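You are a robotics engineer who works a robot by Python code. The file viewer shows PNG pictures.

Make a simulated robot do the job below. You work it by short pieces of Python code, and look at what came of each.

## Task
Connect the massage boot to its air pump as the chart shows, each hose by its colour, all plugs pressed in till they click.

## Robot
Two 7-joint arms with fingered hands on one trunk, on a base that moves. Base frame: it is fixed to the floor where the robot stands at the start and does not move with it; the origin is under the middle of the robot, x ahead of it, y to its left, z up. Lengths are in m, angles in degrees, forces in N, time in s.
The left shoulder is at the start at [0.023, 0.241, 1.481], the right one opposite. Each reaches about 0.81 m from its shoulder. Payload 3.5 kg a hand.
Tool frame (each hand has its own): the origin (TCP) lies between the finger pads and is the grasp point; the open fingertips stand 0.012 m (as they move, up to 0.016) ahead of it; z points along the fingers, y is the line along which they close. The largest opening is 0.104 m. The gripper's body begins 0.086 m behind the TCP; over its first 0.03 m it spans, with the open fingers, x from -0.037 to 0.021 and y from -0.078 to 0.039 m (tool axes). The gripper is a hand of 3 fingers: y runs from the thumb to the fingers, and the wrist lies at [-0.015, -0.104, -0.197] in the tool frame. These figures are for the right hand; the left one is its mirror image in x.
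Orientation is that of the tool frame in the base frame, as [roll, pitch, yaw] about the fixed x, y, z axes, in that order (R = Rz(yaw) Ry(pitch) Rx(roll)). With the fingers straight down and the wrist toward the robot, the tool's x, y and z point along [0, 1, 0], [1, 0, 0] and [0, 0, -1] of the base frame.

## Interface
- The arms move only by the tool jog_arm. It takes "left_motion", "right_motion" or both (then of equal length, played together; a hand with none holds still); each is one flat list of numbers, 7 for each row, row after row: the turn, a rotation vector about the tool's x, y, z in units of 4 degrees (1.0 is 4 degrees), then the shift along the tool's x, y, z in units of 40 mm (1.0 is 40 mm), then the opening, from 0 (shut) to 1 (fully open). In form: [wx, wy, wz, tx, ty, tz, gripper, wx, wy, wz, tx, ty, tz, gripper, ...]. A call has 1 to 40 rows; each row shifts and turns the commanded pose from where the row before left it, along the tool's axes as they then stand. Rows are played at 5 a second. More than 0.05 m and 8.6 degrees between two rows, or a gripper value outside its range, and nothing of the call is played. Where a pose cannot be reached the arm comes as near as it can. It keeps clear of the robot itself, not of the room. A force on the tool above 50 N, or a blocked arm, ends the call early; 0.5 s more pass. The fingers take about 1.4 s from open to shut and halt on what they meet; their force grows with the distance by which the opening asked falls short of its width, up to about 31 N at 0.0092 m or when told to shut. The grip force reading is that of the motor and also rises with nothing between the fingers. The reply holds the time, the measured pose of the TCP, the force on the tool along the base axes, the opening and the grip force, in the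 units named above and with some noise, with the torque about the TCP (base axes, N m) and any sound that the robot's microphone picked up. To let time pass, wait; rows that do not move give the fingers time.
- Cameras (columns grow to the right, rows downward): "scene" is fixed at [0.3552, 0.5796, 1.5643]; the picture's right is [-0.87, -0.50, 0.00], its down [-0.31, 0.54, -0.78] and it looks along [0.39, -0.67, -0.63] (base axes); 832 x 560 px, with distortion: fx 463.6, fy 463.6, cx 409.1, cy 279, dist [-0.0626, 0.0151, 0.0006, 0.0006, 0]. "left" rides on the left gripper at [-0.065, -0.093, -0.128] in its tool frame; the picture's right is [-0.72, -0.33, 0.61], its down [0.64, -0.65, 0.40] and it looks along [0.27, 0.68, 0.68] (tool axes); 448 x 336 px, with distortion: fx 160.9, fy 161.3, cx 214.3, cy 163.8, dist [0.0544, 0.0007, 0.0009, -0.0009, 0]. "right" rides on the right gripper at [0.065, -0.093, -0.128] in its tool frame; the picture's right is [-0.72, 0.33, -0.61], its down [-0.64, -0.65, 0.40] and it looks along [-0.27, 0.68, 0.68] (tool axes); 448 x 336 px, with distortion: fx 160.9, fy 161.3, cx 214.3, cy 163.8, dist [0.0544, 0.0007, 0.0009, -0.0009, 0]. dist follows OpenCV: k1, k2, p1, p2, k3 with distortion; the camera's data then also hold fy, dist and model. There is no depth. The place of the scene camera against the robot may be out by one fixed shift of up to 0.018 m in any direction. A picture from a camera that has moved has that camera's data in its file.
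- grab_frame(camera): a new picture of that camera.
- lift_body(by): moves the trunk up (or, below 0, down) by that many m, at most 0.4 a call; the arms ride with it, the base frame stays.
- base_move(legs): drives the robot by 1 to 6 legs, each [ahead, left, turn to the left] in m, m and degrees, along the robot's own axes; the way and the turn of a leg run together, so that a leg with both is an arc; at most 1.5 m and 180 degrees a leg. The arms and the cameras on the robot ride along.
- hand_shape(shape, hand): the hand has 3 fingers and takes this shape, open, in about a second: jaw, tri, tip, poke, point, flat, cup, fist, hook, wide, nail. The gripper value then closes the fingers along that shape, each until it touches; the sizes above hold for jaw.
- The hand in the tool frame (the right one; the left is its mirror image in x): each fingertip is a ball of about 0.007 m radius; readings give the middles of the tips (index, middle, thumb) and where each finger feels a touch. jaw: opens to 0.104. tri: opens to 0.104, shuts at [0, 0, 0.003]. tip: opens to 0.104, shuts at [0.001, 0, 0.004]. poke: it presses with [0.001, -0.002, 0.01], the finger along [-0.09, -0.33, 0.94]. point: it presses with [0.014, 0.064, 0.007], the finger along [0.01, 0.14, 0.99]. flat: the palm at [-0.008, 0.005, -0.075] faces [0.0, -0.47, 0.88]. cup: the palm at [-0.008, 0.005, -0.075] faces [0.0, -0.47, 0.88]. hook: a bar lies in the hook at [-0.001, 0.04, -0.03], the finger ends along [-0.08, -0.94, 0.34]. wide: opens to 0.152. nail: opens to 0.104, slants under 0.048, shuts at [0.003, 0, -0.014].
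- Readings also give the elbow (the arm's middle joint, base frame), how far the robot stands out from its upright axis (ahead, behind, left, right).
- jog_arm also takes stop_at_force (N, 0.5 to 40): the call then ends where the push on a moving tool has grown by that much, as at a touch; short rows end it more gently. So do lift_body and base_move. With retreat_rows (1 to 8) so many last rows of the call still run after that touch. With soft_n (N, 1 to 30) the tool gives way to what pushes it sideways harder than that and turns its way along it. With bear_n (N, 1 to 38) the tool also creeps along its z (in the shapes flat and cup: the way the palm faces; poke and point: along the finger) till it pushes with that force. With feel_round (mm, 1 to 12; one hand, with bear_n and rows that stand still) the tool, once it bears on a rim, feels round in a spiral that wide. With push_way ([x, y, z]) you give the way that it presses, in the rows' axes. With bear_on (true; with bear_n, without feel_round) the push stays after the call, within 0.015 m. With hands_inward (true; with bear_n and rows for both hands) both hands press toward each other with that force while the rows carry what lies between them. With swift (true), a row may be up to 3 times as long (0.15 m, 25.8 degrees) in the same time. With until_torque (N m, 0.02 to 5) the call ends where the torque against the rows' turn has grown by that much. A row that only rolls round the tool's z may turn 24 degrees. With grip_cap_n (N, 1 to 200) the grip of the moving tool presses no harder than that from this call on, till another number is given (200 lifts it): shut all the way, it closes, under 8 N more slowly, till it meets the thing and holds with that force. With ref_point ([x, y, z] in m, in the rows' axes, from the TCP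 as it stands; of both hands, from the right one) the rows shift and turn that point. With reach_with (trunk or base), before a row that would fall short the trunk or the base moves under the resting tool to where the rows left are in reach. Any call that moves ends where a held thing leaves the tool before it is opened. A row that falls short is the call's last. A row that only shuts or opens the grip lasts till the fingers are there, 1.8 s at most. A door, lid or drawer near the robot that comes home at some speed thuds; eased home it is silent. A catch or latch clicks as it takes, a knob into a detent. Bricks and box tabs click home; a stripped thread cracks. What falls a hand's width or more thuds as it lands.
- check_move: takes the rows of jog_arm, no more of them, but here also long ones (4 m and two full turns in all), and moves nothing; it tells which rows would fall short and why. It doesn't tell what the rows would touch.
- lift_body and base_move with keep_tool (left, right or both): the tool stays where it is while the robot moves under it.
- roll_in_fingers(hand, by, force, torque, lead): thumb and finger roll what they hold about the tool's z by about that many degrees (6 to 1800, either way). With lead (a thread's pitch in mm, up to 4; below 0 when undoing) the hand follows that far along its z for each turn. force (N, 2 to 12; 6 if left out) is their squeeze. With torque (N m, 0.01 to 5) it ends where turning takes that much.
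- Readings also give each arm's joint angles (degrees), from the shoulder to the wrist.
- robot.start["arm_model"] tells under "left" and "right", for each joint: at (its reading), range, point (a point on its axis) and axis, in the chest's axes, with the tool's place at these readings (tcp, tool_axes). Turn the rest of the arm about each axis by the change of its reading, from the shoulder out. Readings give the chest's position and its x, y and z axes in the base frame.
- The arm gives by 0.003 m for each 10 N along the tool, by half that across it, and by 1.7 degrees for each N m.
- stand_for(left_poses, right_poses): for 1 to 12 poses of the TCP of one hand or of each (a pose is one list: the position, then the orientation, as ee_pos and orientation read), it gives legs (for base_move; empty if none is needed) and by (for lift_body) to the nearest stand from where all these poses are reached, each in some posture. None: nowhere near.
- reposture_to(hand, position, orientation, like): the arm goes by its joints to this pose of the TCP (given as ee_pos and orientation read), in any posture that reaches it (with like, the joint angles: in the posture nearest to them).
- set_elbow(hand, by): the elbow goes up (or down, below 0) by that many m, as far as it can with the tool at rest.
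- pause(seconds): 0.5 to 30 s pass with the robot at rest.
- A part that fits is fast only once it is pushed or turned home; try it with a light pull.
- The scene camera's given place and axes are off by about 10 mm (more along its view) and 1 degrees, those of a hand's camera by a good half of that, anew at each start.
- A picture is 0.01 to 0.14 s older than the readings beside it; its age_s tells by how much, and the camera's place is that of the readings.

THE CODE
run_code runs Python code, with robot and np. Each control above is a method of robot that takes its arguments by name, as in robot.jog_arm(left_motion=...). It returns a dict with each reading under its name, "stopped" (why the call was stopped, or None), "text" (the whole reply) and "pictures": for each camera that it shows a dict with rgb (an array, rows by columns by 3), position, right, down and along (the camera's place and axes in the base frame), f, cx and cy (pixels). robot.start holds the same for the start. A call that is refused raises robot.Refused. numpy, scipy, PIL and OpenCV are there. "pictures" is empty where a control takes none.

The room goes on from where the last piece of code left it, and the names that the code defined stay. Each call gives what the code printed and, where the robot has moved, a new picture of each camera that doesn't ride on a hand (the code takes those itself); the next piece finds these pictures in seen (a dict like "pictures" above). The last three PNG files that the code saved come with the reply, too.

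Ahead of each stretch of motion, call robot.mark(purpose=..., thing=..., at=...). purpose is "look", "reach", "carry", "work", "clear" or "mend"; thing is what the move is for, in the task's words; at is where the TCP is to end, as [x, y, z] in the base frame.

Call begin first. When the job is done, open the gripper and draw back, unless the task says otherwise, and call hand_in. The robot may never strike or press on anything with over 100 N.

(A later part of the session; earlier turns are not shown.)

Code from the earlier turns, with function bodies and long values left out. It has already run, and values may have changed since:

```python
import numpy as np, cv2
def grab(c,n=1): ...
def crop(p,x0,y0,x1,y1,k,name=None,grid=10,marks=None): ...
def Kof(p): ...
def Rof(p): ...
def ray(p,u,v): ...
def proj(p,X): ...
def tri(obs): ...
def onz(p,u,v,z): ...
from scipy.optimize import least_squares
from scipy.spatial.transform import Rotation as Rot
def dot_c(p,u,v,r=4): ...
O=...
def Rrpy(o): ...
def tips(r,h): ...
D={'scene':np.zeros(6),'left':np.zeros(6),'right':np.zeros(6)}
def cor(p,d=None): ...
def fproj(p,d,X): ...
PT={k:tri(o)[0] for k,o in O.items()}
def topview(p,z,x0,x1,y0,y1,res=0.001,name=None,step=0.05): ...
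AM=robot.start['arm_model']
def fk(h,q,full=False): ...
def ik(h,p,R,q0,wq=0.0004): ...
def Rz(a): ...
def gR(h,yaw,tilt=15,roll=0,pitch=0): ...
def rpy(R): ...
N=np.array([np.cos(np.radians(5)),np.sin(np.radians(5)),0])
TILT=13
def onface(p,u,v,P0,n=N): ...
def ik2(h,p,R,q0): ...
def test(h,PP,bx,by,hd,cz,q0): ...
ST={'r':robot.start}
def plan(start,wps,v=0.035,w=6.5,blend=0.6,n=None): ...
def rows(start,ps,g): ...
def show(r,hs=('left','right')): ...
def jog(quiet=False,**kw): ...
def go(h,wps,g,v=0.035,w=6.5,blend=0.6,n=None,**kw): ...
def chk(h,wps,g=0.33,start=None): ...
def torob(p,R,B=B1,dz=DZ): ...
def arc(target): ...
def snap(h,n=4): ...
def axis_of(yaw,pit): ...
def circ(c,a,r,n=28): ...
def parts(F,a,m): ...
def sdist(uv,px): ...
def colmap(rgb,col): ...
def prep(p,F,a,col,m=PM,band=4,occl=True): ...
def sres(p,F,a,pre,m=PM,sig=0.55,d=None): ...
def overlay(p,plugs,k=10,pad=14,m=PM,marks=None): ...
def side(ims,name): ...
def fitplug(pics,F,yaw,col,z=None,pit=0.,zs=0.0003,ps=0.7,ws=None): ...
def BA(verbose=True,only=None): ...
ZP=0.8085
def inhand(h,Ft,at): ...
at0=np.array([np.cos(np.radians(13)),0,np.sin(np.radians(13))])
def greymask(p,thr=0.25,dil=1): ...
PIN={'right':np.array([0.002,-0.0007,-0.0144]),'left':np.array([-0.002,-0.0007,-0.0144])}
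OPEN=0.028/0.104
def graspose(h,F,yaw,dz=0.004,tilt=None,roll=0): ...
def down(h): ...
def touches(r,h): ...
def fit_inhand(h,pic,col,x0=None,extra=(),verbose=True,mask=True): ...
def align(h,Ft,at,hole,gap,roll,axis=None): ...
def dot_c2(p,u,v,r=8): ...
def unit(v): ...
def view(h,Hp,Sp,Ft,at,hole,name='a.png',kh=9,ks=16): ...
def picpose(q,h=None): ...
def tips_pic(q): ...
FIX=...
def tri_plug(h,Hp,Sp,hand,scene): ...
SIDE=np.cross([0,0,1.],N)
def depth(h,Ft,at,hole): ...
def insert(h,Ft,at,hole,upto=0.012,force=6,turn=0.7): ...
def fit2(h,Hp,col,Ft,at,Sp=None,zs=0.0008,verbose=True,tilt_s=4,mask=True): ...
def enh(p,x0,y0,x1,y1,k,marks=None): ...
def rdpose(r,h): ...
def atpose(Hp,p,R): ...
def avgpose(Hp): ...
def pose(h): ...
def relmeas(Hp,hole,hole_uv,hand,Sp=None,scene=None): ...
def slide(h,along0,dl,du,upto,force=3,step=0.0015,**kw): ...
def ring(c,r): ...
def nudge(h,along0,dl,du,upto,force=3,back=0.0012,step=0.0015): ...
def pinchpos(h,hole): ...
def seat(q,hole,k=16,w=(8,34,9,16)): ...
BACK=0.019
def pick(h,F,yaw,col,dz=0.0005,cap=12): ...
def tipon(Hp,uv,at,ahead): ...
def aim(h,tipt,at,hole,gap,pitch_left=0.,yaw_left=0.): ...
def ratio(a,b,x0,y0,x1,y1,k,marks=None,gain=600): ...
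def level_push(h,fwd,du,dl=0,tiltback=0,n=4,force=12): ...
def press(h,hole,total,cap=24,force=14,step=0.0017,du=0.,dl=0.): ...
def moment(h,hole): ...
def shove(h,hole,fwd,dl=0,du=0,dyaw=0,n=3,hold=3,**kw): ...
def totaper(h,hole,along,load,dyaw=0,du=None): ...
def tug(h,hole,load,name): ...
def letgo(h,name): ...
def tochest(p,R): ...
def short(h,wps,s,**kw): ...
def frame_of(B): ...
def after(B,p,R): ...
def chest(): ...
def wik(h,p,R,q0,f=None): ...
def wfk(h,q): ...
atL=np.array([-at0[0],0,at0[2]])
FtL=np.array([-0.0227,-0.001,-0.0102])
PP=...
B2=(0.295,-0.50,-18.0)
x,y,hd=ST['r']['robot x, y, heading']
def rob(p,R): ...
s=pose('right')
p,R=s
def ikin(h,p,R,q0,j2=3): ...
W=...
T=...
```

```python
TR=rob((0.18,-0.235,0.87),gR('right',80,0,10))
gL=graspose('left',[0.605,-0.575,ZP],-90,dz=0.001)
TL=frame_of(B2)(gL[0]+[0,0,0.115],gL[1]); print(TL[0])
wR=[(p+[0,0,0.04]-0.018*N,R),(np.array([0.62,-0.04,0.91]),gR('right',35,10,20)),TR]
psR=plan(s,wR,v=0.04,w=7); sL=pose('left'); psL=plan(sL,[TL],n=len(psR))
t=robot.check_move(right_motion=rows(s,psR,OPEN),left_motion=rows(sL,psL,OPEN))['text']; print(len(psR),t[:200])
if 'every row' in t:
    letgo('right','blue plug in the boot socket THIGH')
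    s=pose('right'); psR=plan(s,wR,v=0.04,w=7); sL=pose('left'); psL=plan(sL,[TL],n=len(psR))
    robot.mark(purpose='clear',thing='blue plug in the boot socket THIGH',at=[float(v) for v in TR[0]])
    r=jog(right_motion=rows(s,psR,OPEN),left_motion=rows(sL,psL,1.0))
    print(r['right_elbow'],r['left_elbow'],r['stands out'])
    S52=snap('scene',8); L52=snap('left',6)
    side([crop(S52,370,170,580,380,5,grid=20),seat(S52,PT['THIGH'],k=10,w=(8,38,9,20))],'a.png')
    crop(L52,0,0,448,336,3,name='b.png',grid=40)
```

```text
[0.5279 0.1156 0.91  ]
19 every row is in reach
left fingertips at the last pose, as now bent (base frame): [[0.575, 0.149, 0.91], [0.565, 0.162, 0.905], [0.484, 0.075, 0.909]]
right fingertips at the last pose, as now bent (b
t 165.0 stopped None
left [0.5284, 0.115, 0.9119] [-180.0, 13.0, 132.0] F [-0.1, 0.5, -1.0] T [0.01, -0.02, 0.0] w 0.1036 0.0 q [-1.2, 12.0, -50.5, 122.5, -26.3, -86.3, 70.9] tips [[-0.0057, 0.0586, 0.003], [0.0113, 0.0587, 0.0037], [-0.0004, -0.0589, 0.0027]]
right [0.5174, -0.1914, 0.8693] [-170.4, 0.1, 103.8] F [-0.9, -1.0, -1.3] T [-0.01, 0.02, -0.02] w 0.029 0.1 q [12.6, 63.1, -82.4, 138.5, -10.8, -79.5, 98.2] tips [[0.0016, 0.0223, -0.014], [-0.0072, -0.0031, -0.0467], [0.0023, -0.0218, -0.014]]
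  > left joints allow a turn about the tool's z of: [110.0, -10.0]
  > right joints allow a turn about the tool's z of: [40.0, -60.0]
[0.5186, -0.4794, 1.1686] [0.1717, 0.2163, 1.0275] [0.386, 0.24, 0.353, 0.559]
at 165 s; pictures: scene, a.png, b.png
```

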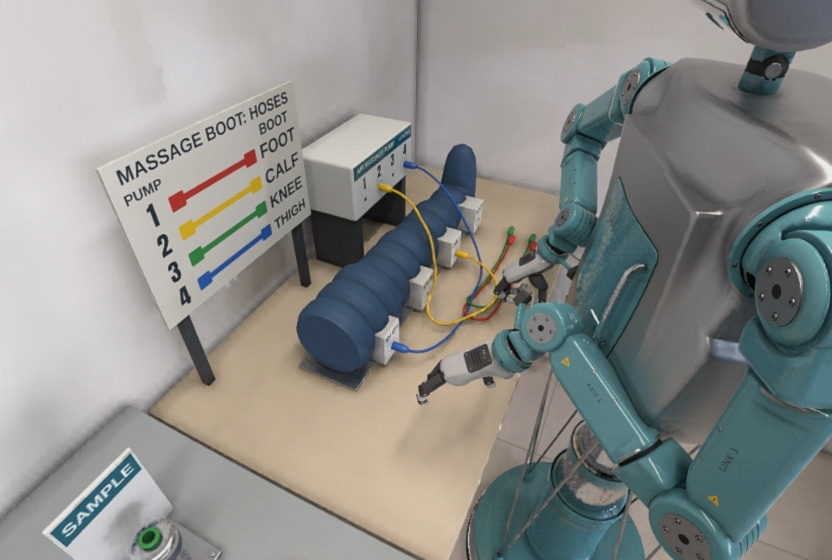

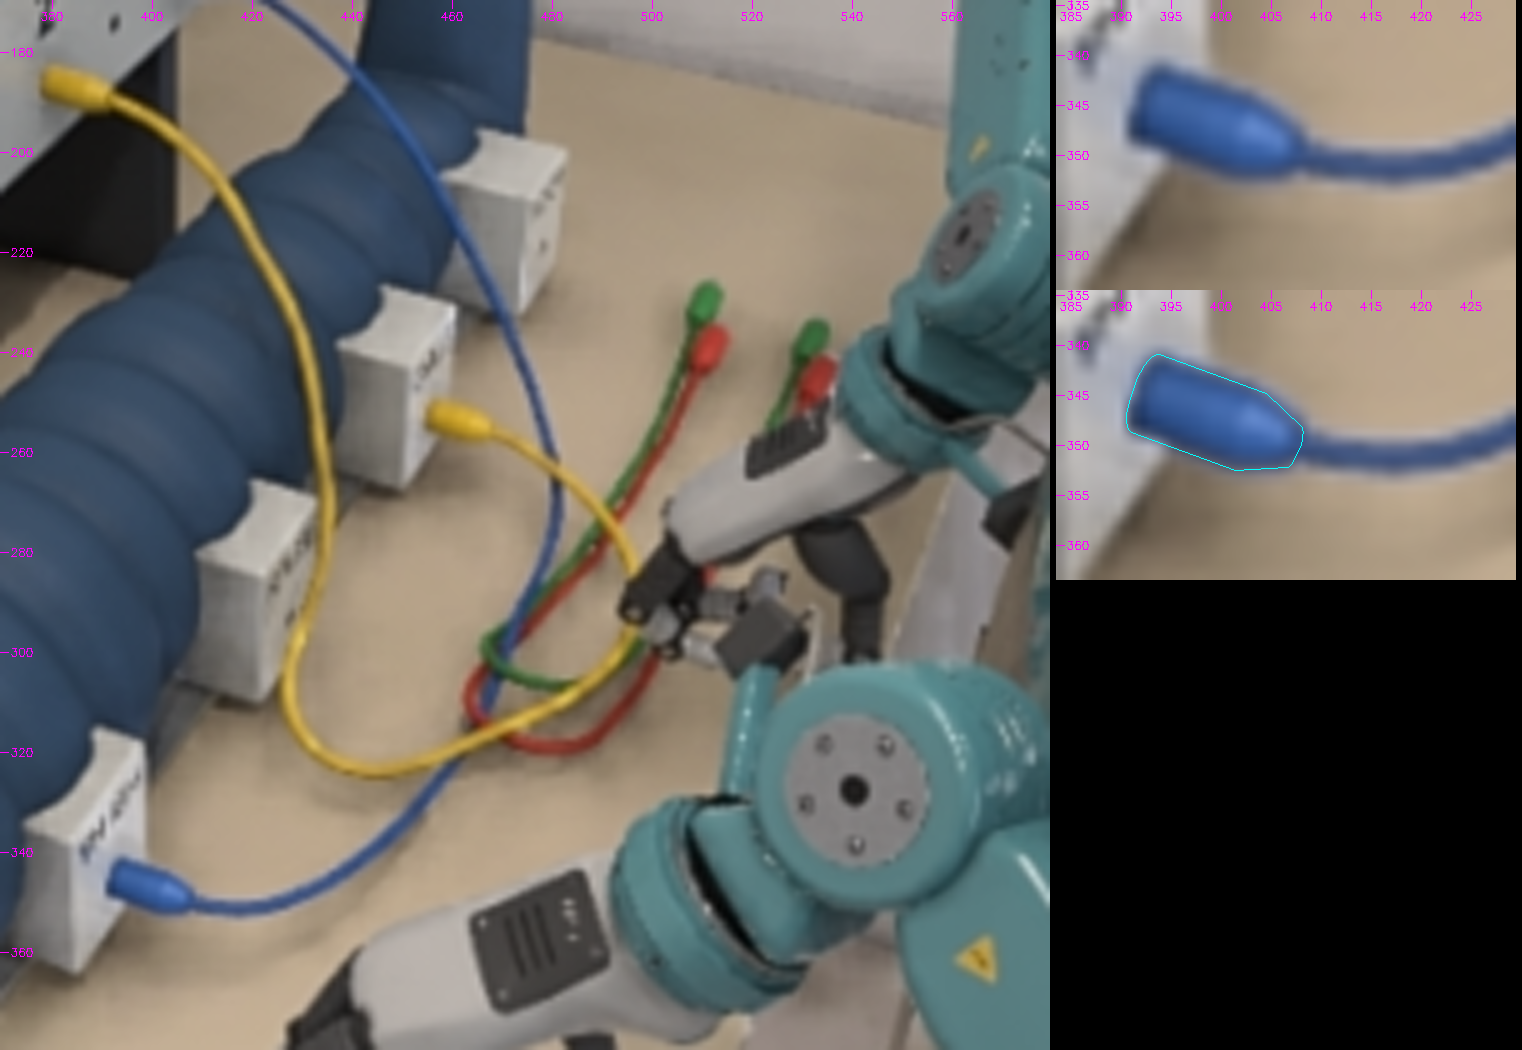

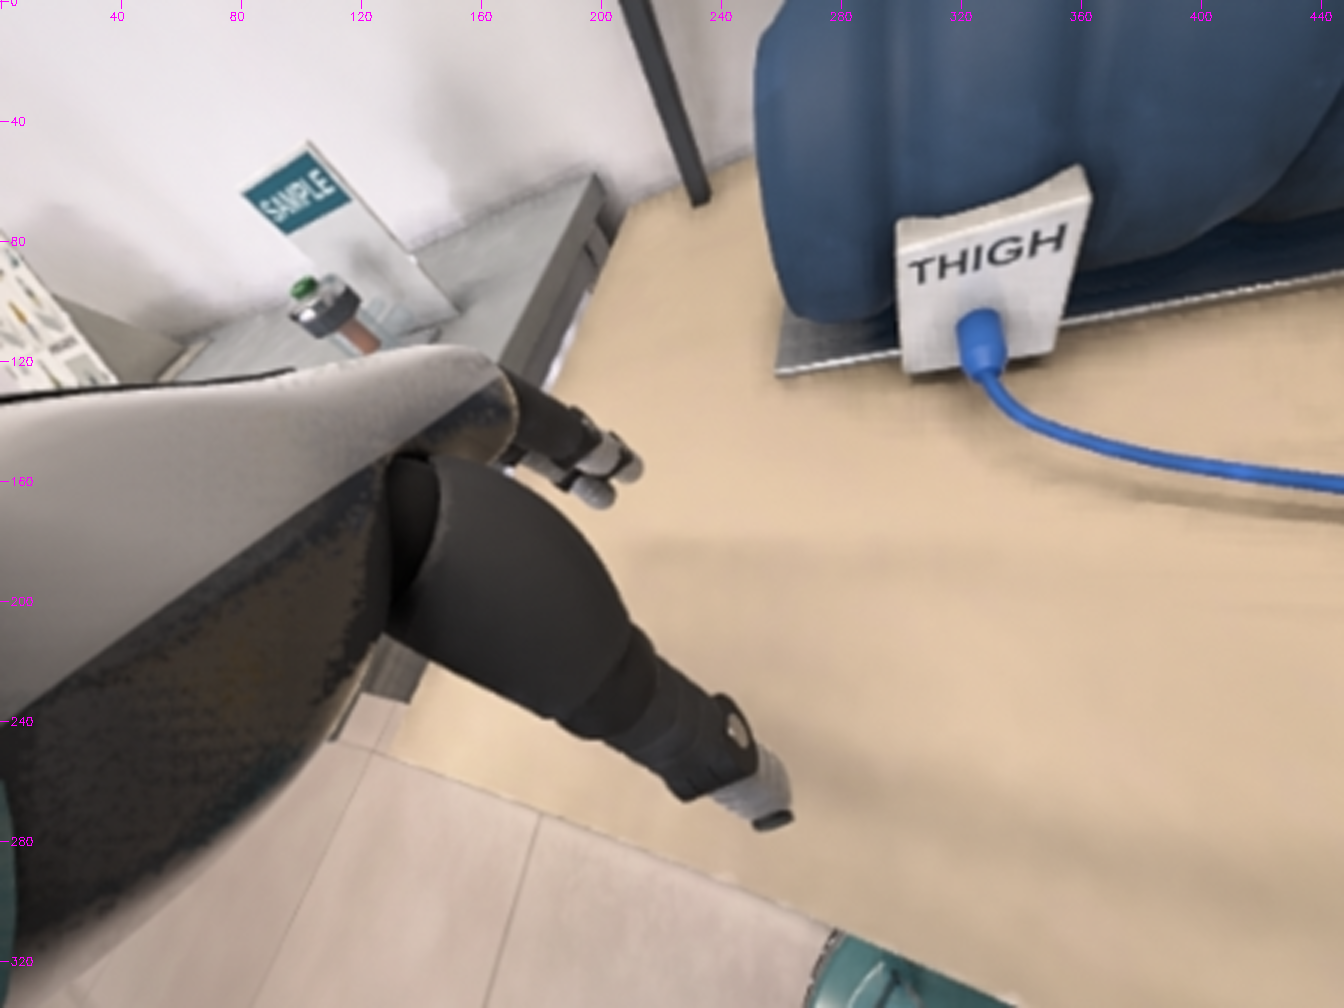

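```python
R52=snap('right',6); S52=snap('scene',12)
X={}
for k,(a,b) in {'g1':((512.5,226),(509,234.5)),'r1':((513,235.5),(509.3,244)),'g2':((533.5,234),(529.8,242)),'r2':((535,241),(531.5,250))}.items():
    f=onz(cor(S52),*a,ZP); t=onz(cor(S52),*b,ZP); yaw=np.degrees(np.arctan2(*(f-t)[[1,0]])); F=(f+t)/2+0.017*axis_of(-90,0)
    X[k]=fitplug([S52],F,-90,k[0],z=ZP); print(k,X[k])
side([overlay(S52,[(X[k][:3],axis_of(*X[k][3:])) for k in X],k=16,pad=8)],'a.png')
topview(S52,0.806,0.50,0.80,-0.66,0.08,res=0.0005,name='b.png')
crop(R52,0,0,448,336,3,name='c.png',grid=40);
```

```text
g1 [  0.6726  -0.5661   0.8085 -85.3525  -0.1078]
r1 [  0.6526  -0.5152   0.8085 -84.1366   0.0058]
g2 [  0.6055  -0.5682   0.8085 -89.5223  -0.0972]
r2 [  0.5899  -0.5188   0.8085 -85.9025  -0.0839]
at 165 s; pictures: a.png, b.png, c.png
```

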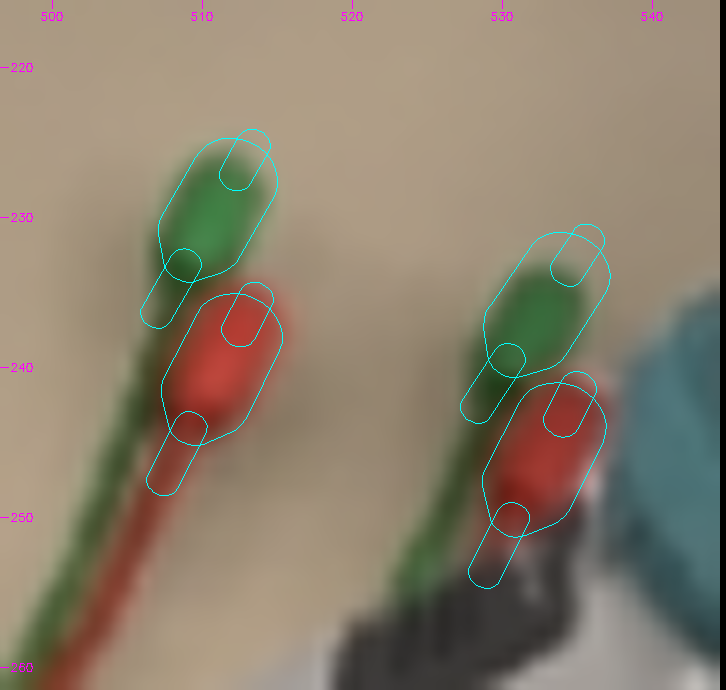

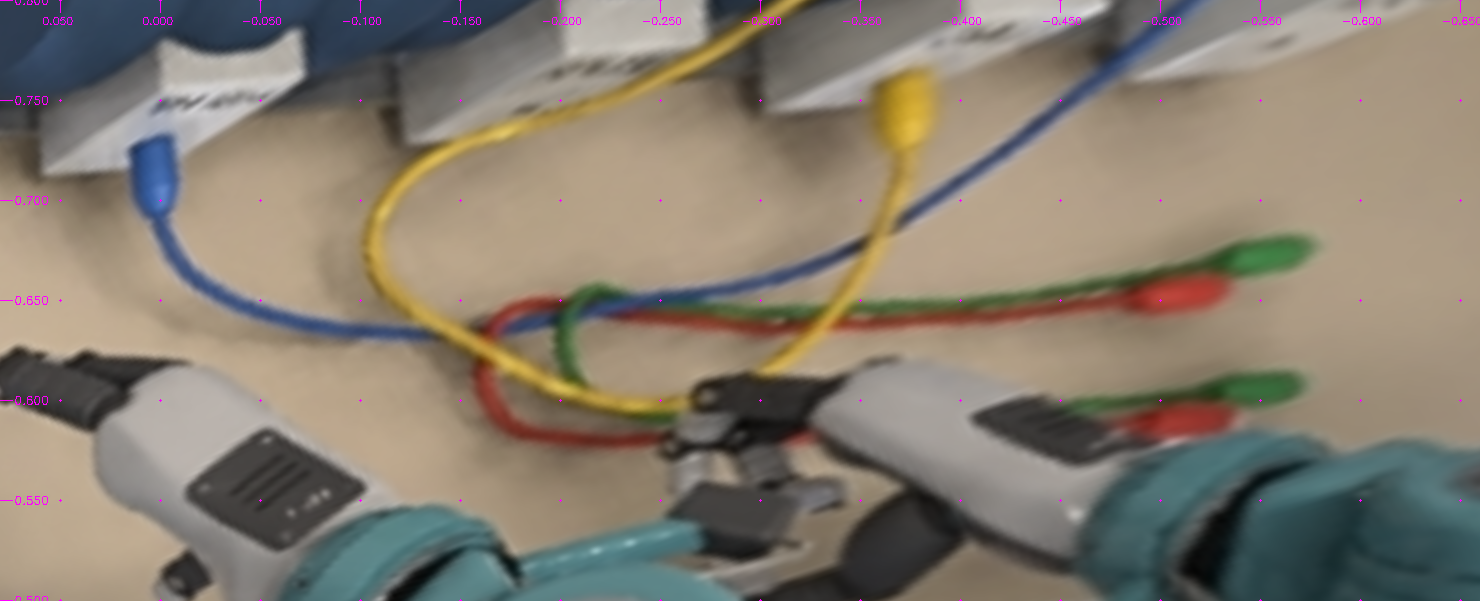

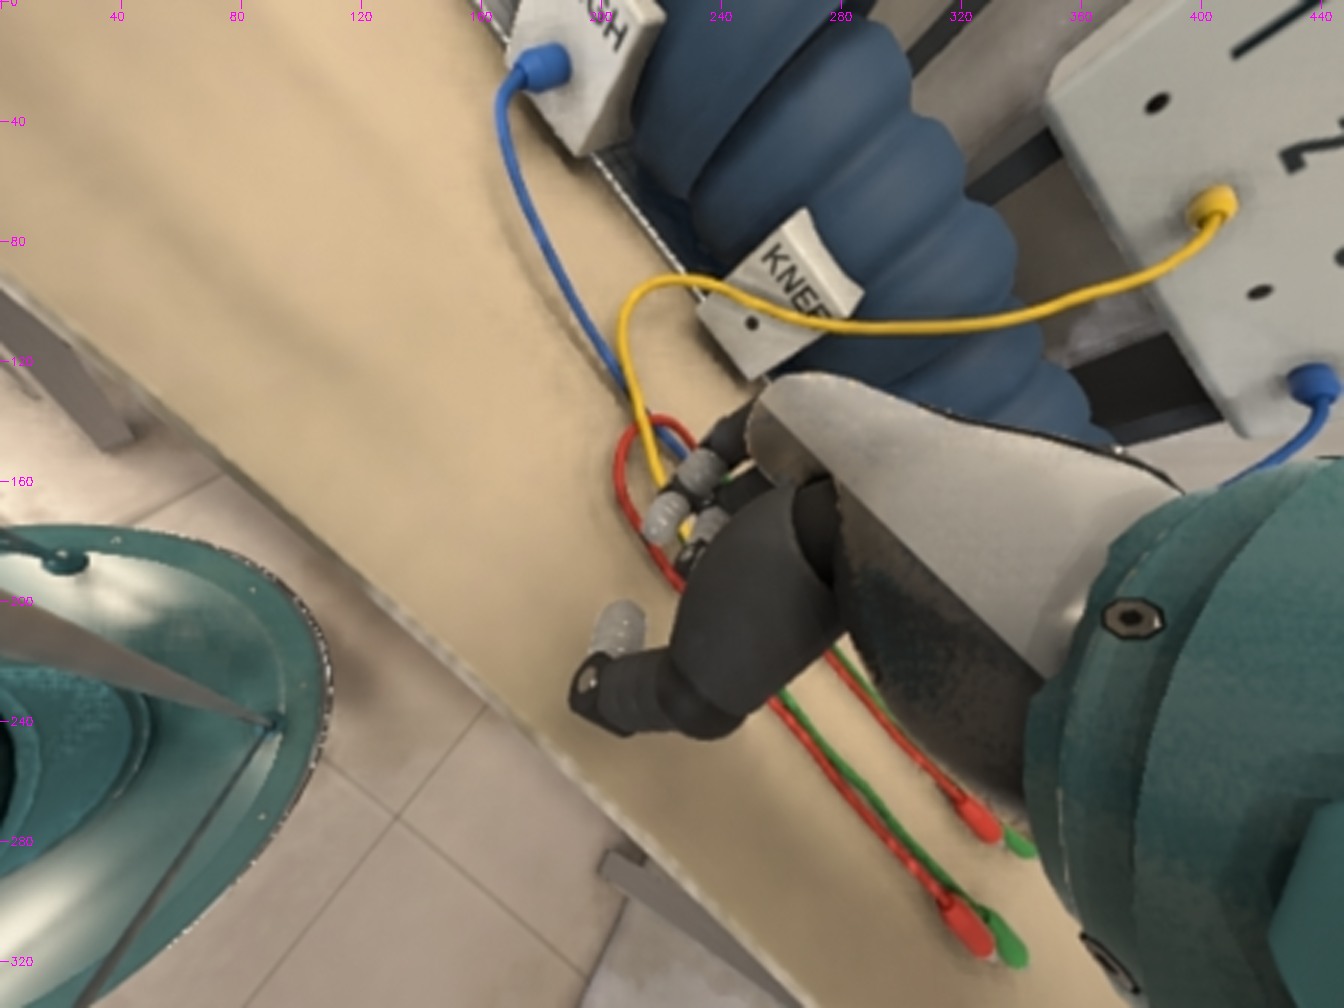

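```python
from scipy.interpolate import splprep, splev
def dens(pts,n=400):
    pts=np.array(pts,float); tck,u=splprep(pts.T,s=0,k=min(3,len(pts)-1)); return np.array(splev(np.linspace(0,1,n),tck)).T
def match(pa,A,pb,B,n=24):
    A=dens(A,n); B=dens(B,600); ca,cb=cor(pa),cor(pb); RB=[ray(cb,*b) for b in B]; C=np.zeros((n,len(B))); XX=np.zeros((n,len(B),3))
    ob=RB[0][0]; DB=np.array([r[1] for r in RB])
    for i,a in enumerate(A):
        o,d=ray(ca,*a); w=o-ob; bb=DB@d; t=(bb*(DB@w)-d@w)/(1-bb**2); u=(DB@w)+t*bb
        P1=o+t[:,None]*d; P2=ob+u[:,None]*DB; C[i]=np.linalg.norm(P1-P2,axis=1); XX[i]=(P1+P2)/2
    acc=C.copy(); bk=np.zeros(C.shape,int)
    for i in range(1,n):
        for j in range(len(B)):
            k=np.argmin(acc[i-1,:j+1]); acc[i,j]+=acc[i-1,k]; bk[i,j]=k
    j=np.argmin(acc[-1]); out=[]
    for i in range(n-1,-1,-1): out.append(np.r_[XX[i,j],C[i,j]*1e3]); j=bk[i,j]
    return np.array(out[::-1])
sc=lambda P:[(370+x/5-0.5,170+y/5-0.5) for x,y in P]
yS=sc([(105,98),(170,135),(228,195),(270,265),(303,345),(321,430),(327,510),(318,575),(297,640),(289,695),(305,745),(350,770),(410,766),(480,736),(560,698),(610,660)])
yR=[(x/3-0.5,y/3-0.5) for x,y in [(1218,214),(1190,255),(1130,284),(1060,302),(980,322),(900,328),(820,322),(760,305),(720,287),(680,280),(640,291),(623,325),(627,365),(640,410),(652,460),(662,490)]]
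Y3=match(S52,yS,R52,yR,26); print(np.round(Y3,4))
print('rel KNEE (along,left,up):'); print(np.round(np.array([[(a[:3]-PT['KNEE'])@N,(a[:3]-PT['KNEE'])@SIDE,a[2]-PT['KNEE'][2]] for a in Y3])*1e3))
bS=sc([(192,900),(250,908),(320,885),(390,835),(440,780),(475,725),(497,675)])
bR=[(x/3-0.5,y/3-0.5) for x,y in [(520,72),(503,100),(506,150),(535,225),(575,305),(615,378),(660,432),(690,458)]]
print(np.round(match(S52,bS,R52,bR,8),4))
```

```text
[[ 0.911  -0.2813  0.9989  0.0584]
 [ 0.8843 -0.2744  0.9993  0.0681]
 [ 0.8626 -0.2715  0.9932  0.0874]
 [ 0.8424 -0.2666  0.9848  0.1337]
 [ 0.8233 -0.2593  0.9756  0.1759]
 [ 0.8058 -0.2505  0.9654  0.2245]
 [ 0.7898 -0.2416  0.954   0.1683]
 [ 0.7756 -0.2334  0.9414  0.1809]
 [ 0.7631 -0.2242  0.9278  0.14  ]
 [ 0.7516 -0.2129  0.9147  0.2019]
 [ 0.7407 -0.2001  0.9022  0.3366]
 [ 0.7308 -0.1862  0.8899  0.0368]
 [ 0.7229 -0.1713  0.8778  0.1756]
 [ 0.7179 -0.1556  0.866   0.3457]
 [ 0.7148 -0.1381  0.8553  0.0498]
 [ 0.7105 -0.1195  0.8462  0.0873]
 [ 0.7032 -0.1037  0.8357  0.0164]
 [ 0.69   -0.0926  0.8254  0.3888]
 [ 0.6717 -0.0917  0.8197  0.2091]
 [ 0.6539 -0.0994  0.819   0.0751]
 [ 0.6365 -0.1038  0.8314  1.781 ]
 [ 0.6201 -0.1074  0.8468  1.1752]
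 [ 0.6043 -0.111   0.8621  0.1097]
 [ 0.5889 -0.1144  0.8768  0.7994]
 [ 0.5746 -0.1181  0.8915  3.1743]
 [ 0.562  -0.1221  0.9065  8.6482]]
rel KNEE (along,left,up):
[[ 172. -149.  158.]
 [ 146. -140.  158.]
 [ 124. -135.  152.]
 [ 105. -129.  144.]
 [  86. -120.  135.]
 [  70. -109.  125.]
 [  55.  -99.  113.]
 [  41.  -90.  100.]
 [  29.  -79.   87.]
 [  19.  -67.   74.]
 [   9.  -54.   61.]
 [   1.  -39.   49.]
 [  -6.  -23.   37.]
 [ -10.   -7.   25.]
 [ -11.   11.   14.]
 [ -14.   29.    5.]
 [ -20.   46.   -5.]
 [ -32.   58.  -16.]
 [ -50.   61.  -21.]
 [ -68.   54.  -22.]
 [ -86.   52.   -9.]
 [-103.   49.    6.]
 [-119.   47.   21.]
 [-135.   45.   36.]
 [-149.   43.   51.]
 [-162.   40.   66.]]
[[ 0.6761  0.0269  0.8411  1.8251]
 [ 0.655   0.0165  0.8396  0.0769]
 [ 0.6372  0.0015  0.8455  0.0249]
 [ 0.6378 -0.0475  0.8176  0.0169]
 [ 0.6332 -0.0815  0.8133  0.0003]
 [ 0.6348 -0.1252  0.8024  0.0468]
 [ 0.6359 -0.1609  0.8036  0.0225]
 [ 0.6365 -0.188   0.8134  3.8804]]
at 165 s; pictures: none, as the robot has not moved
```

```python
robot.mark(purpose='clear',thing='right elbow away from the wall',at=[float(v) for v in TR[0]])
r=robot.set_elbow(hand='right',by=-0.075); ST['r']=r
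print(r['stopped'],r['right_elbow'],r['right_joint angles'],r['stands out'],r['right_ee_pos'])
print(r['text'].split('\n')[0]); 
robot.mark(purpose='reach',thing='green plug',at=[float(v) for v in gL[0]])
r=robot.hand_shape(shape='nail',hand='left'); ST['r']=r; print(r['left_shape'],r['left_grip_width'],r['left_fingertips'])
print('elbow at B2',W(np.array(r['right_elbow'])))
```

```text
None [0.2605, -0.4228, 1.1078] [-42.4, 20.7, -11.8, 138.5, -9.9, -67.6, 36.2] [0.386, 0.24, 0.353, 0.406] [0.5171, -0.1913, 0.8691]
clock: 167.2
nail 0.1031 [[-0.0014, 0.0578, 0.0021], [0.0089, -0.0032, -0.0427], [-0.0004, -0.0589, 0.0027]]
elbow at B2 [ 0.0476 -0.7805  1.1078]
at 168 s; pictures: scene
```

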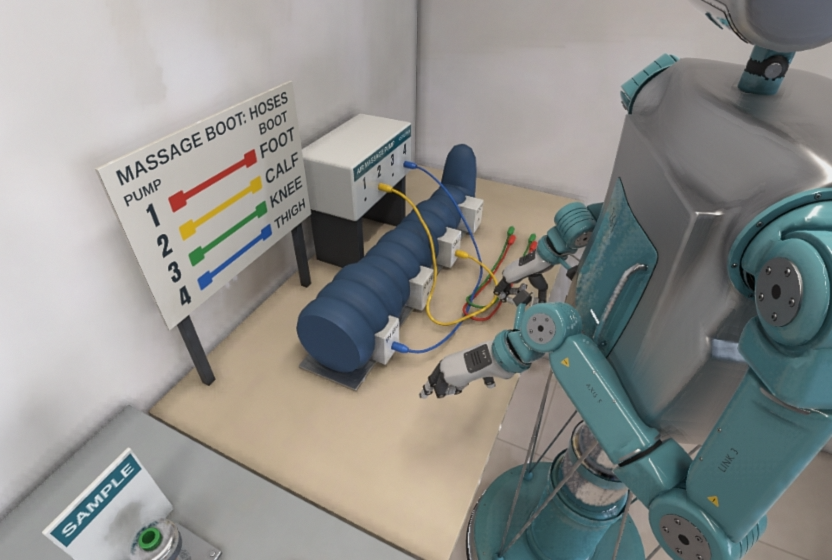

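```python
sL=pose('left')
def trial(B,pick_,yaw,hole,mids,roll=20):
    f=frame_of(B); g=graspose('left',pick_,yaw,dz=0.001)
    T5=align('left',FtL,atL,PT[hole],0.035,roll); T6=align('left',FtL,atL,PT[hole],-0.028,roll)
    ps=plan(sL,[f(*g)],v=0.045,w=8)+plan(f(*g),[f(g[0]+[0,0,0.03],g[1])]+[f(np.array(m[0]),gR('left',m[1],13,m[2])) for m in mids]+[f(*T5)],v=0.04,w=7.5)+[f(*T6),f(T6[0],Rz(6)@T6[1])]
    t=robot.check_move(left_motion=rows(sL,ps,0.0))['text'].split('\n')[0]; print(hole,len(ps),t[:260])
for B in [B2,(0.295,-0.50,-12)]:
    print(B)
    trial(B,[0.604,-0.56,ZP],-90,'KNEE',[((0.625,-0.44,0.88),-45,10),((0.635,-0.26,0.89),-5,18),((0.645,-0.165,0.86),5,20)])
    trial(B,[0.672,-0.563,ZP],-85,'P3',[((0.68,-0.48,0.92),-55,10),((0.76,-0.39,1.0),-15,20)])
    trial(B,[0.653,-0.515,ZP],-84,'FOOT',[((0.66,-0.51,0.85),-40,10)])
    trial(B,[0.585,-0.44,ZP],-88,'P1',[((0.61,-0.30,0.89),-55,10),((0.68,-0.16,0.96),-20,18),((0.78,-0.17,1.01),0,20)])
```

```text
(0.295, -0.5, -18.0)
KNEE 25 every row is in reach
P3 23 every row is in reach
FOOT 23 every row is in reach
P1 27 every row is in reach
(0.295, -0.5, -12)
KNEE 25 every row is in reach
P3 23 every row is in reach
FOOT 22 every row is in reach
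P1 26 every row is in reach
at 168 s; pictures: scene
```

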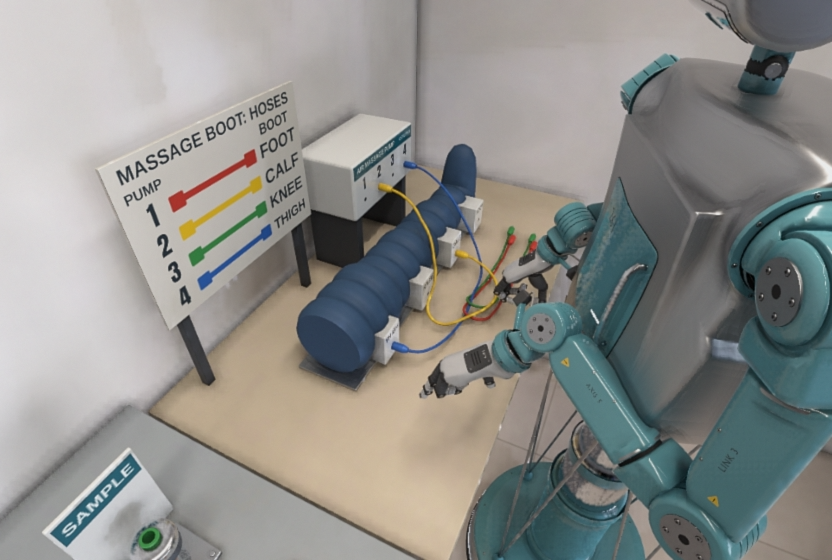

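```python
def arc2(a,b):
    d=(Rz(-a[2])@np.array([b[0]-a[0],b[1]-a[1],0]))[:2]; th=np.radians(b[2]-a[2])
    V=np.array([[np.sin(th),-(1-np.cos(th))],[1-np.cos(th),np.sin(th)]])/th
    v=np.linalg.solve(V,d); return [float(v[0]),float(v[1]),float(np.degrees(th))]
A=tuple(ST['r']['robot x, y, heading']); M=(0.266,-0.275,3.0)
legs=[arc2(A,M),arc2(M,B2)]; print(legs)
robot.mark(purpose='reach',thing='green plug',at=[0.604,-0.545,0.91])
r=robot.base_move(legs=legs); ST['r']=r
print(r['stopped'],r['robot x, y, heading'],r['left_ee_pos'],r['left_orientation'],r['right_ee_pos'],r['right_elbow'],r.get('heard'))
L53=snap('left',8); S53=snap('scene',8); R53=snap('right',6)
crop(L53,0,0,448,336,3,name='a.png',grid=40); crop(R53,0,0,448,336,3,name='b.png',grid=40);
```

```text
[[-0.044885238494881366, -0.22311906972450743, -20.8], [0.05844689274937517, -0.22052210148778803, -21.0]]
None [0.2936, -0.4968, -17.5] [0.6065, -0.5556, 0.9117] [180.0, 12.9, 90.5] [0.3977, -0.7768, 0.8679] [0.0533, -0.7822, 1.1089] None
at 171 s; pictures: scene, a.png, b.png
```

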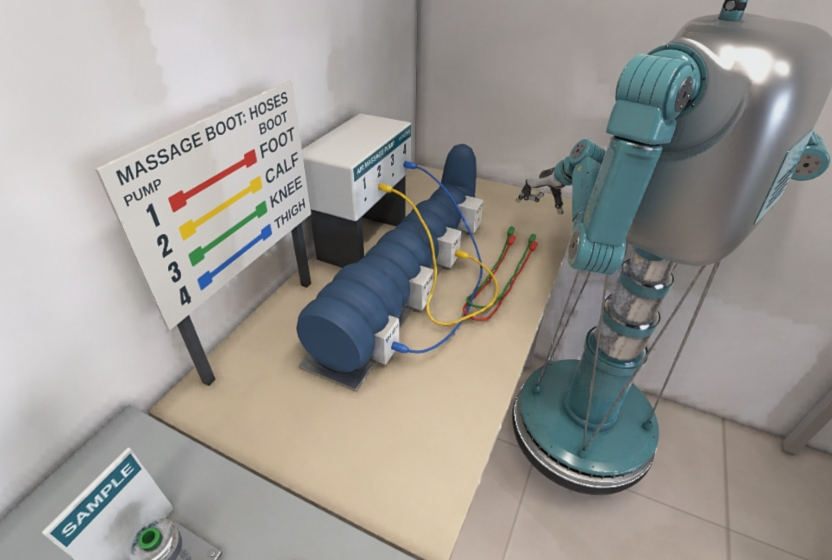

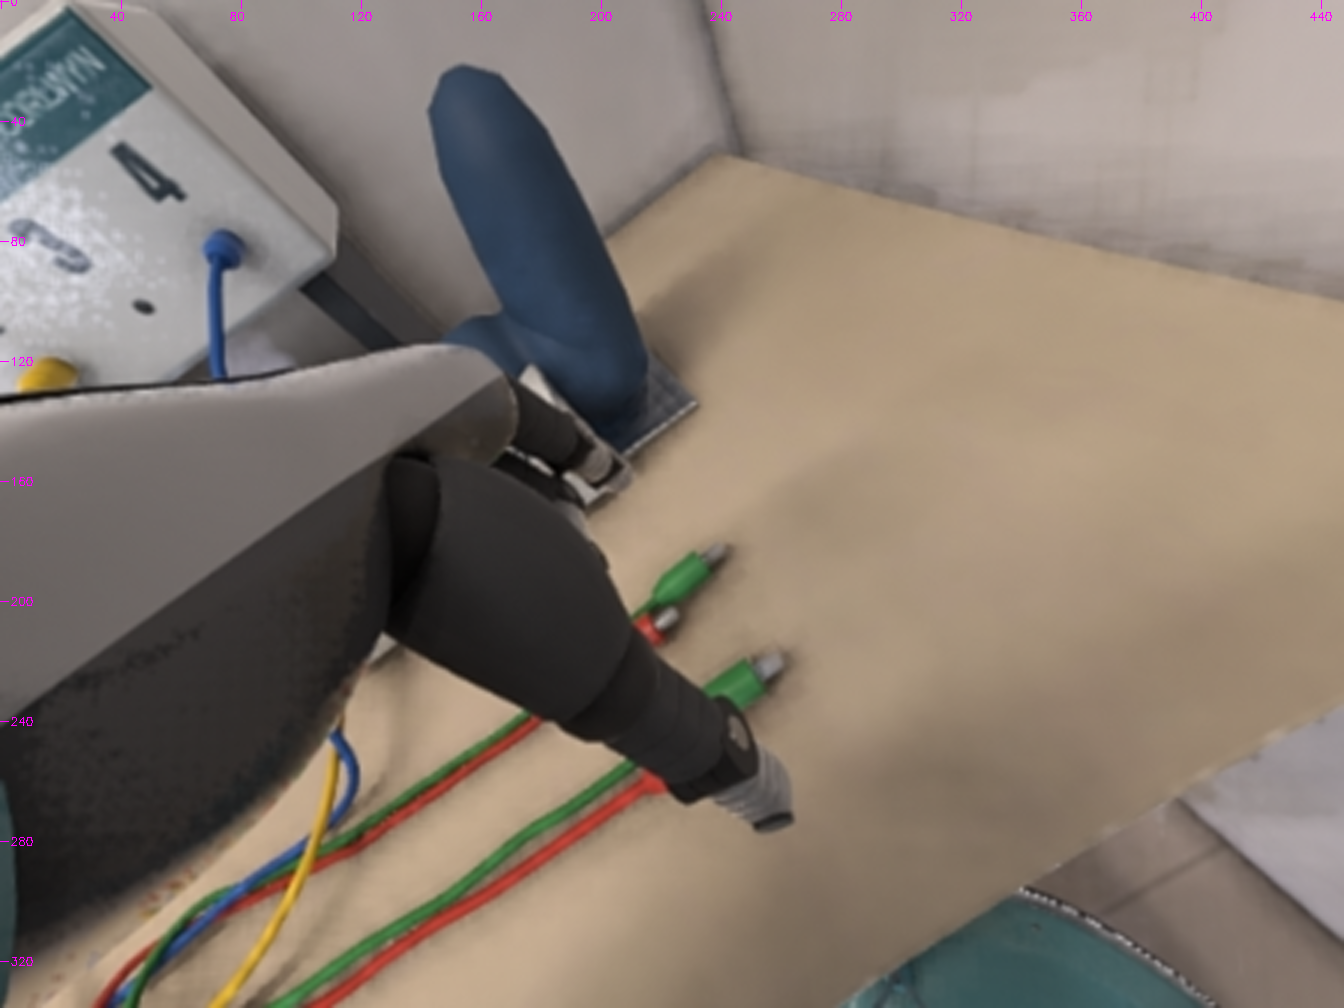

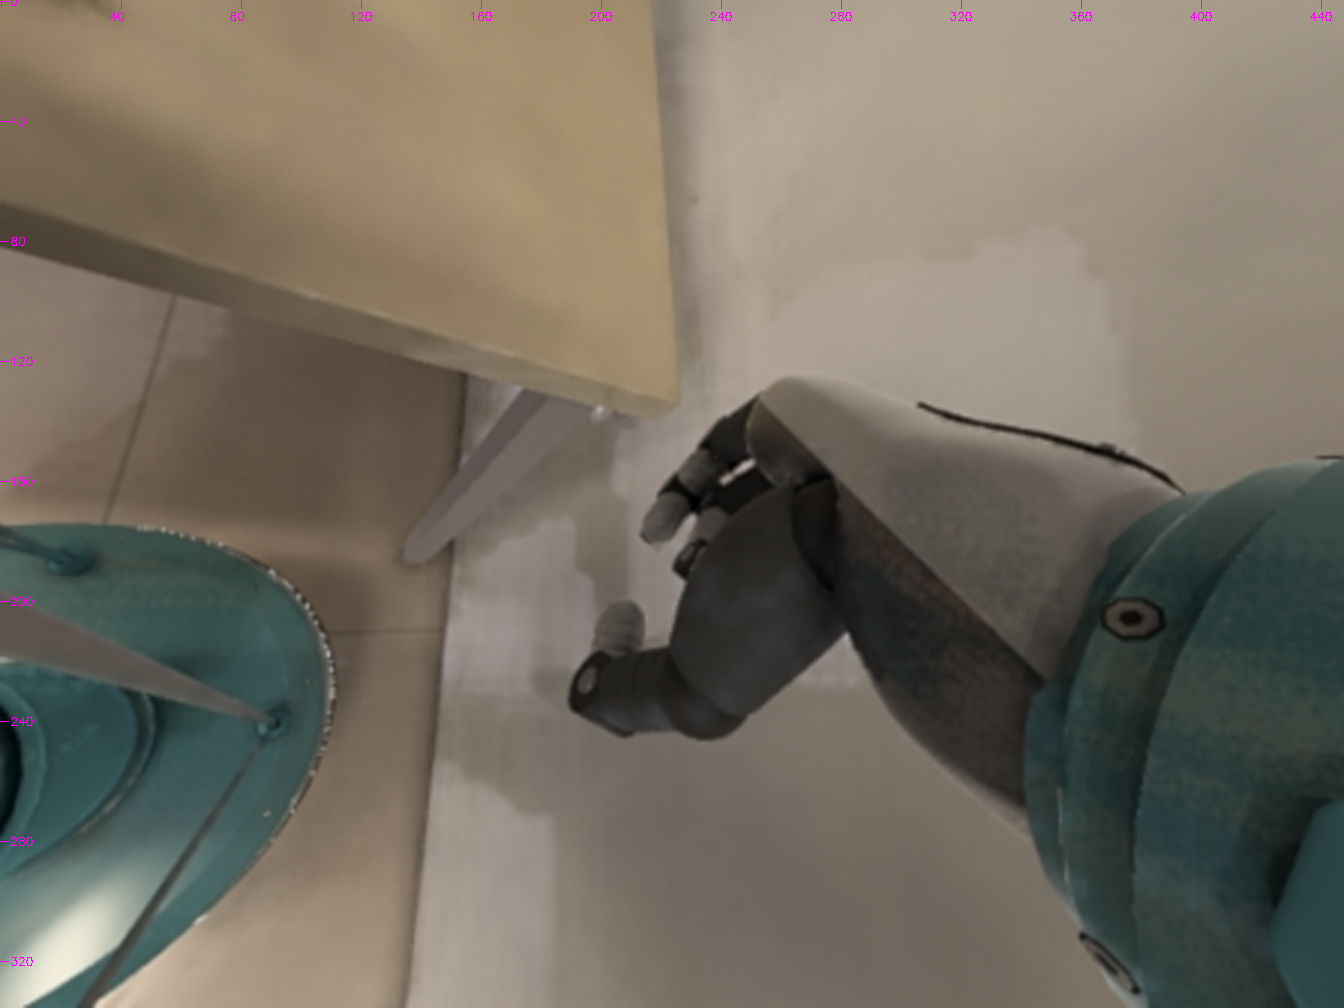

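```python
print({k:np.round(np.r_[v[:3]*1e3,np.degrees(v[3:])],2) for k,v in D.items()})
print([(p['cam'],np.round(X_,3).tolist(),np.round(uv,1).tolist(),s_) for p,X_,uv,s_ in FIX])
print({k:[p['cam'][0] for p,uv in v] for k,v in O.items()})
print(fproj(L53,D['left'],PT['P3']),dot_c2(L53,47,102,6))
seated=lambda k:(PT[k],N)
side([overlay(L53,[seated('P4')],k=10,pad=10),overlay(L52,[seated('THIGH')],k=10,pad=10),overlay(L53,[(X[k][:3],axis_of(*X[k][3:])) for k in ('g1','g2')],k=9,pad=8)],'a.png')
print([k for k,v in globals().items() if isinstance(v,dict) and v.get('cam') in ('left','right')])
```

```text
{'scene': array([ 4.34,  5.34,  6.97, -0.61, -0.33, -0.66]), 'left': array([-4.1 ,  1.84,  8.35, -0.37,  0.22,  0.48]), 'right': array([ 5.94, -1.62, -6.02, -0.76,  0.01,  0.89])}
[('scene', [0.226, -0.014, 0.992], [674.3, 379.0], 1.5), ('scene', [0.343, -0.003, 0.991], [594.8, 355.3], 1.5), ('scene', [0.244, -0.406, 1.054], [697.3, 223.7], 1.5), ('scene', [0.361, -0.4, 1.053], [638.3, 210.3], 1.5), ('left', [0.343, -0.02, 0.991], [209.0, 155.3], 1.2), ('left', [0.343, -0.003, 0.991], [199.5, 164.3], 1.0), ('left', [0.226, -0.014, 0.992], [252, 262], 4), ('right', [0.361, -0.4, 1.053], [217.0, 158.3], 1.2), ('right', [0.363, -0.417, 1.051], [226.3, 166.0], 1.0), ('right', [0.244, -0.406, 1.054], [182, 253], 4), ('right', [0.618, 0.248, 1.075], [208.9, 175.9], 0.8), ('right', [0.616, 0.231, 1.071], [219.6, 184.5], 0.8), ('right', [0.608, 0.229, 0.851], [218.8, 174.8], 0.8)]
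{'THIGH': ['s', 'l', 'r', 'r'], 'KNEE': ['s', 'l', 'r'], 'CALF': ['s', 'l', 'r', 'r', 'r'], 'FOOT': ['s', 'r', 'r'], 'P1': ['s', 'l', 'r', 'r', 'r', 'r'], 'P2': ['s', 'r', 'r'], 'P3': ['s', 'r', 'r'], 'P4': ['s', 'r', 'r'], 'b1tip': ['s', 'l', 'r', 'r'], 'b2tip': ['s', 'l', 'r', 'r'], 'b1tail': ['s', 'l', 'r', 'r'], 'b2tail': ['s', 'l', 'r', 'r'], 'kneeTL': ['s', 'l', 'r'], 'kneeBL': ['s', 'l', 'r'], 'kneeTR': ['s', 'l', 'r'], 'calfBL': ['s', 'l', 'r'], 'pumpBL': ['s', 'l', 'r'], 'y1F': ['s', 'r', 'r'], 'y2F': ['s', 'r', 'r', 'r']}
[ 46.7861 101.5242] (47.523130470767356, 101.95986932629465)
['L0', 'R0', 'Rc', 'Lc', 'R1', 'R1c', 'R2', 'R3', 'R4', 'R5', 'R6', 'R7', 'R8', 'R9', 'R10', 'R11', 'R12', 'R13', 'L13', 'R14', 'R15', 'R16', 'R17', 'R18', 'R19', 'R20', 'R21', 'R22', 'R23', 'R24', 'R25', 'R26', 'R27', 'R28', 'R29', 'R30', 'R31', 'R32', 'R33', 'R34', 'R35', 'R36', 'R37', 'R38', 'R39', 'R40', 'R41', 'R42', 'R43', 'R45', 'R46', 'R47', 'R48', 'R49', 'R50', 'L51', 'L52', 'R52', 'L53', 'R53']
at 171 s; pictures: a.png
```

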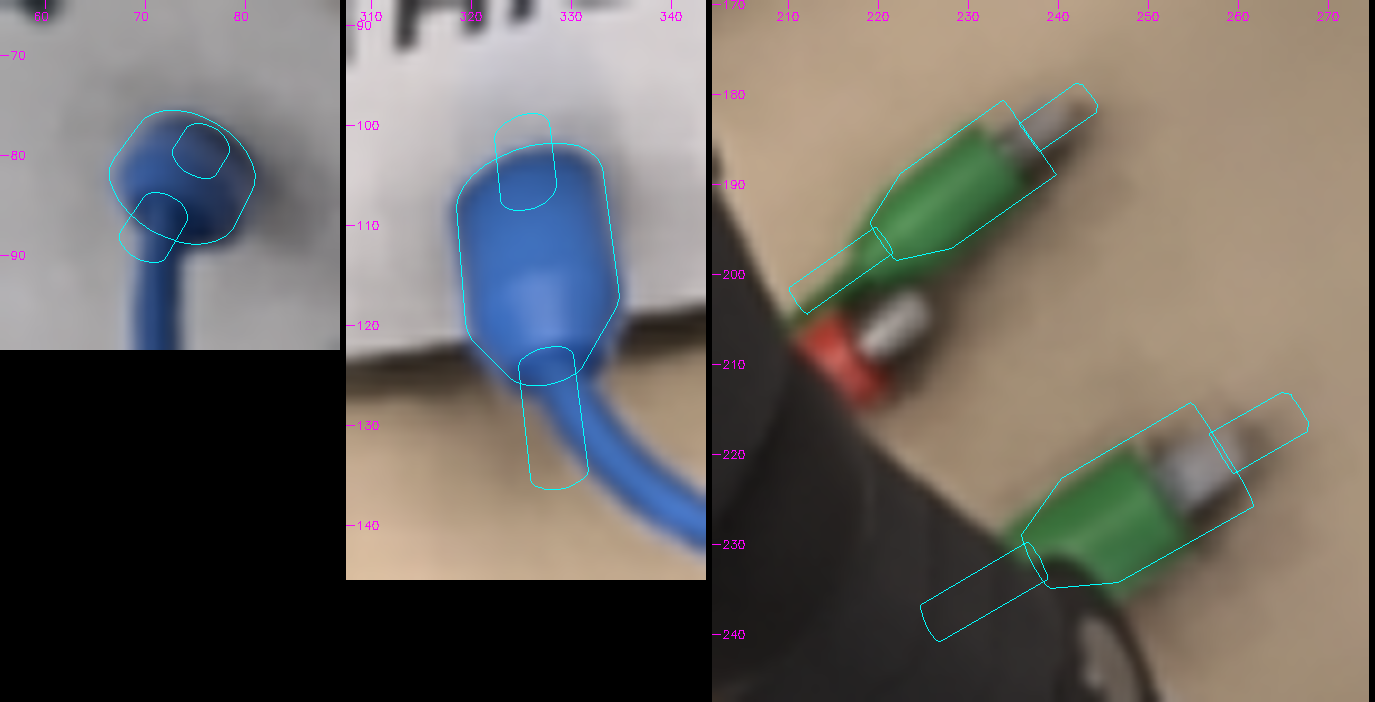

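```python
L53=snap('left',16)
side([crop(L53,205,172,275,245,16,grid=10)],'a.png')
side([enh(R52,300,255,350,330,13),enh(L53,235,205,275,240,20)],'b.png')
```

```text
at 171 s; pictures: a.png, b.png
```

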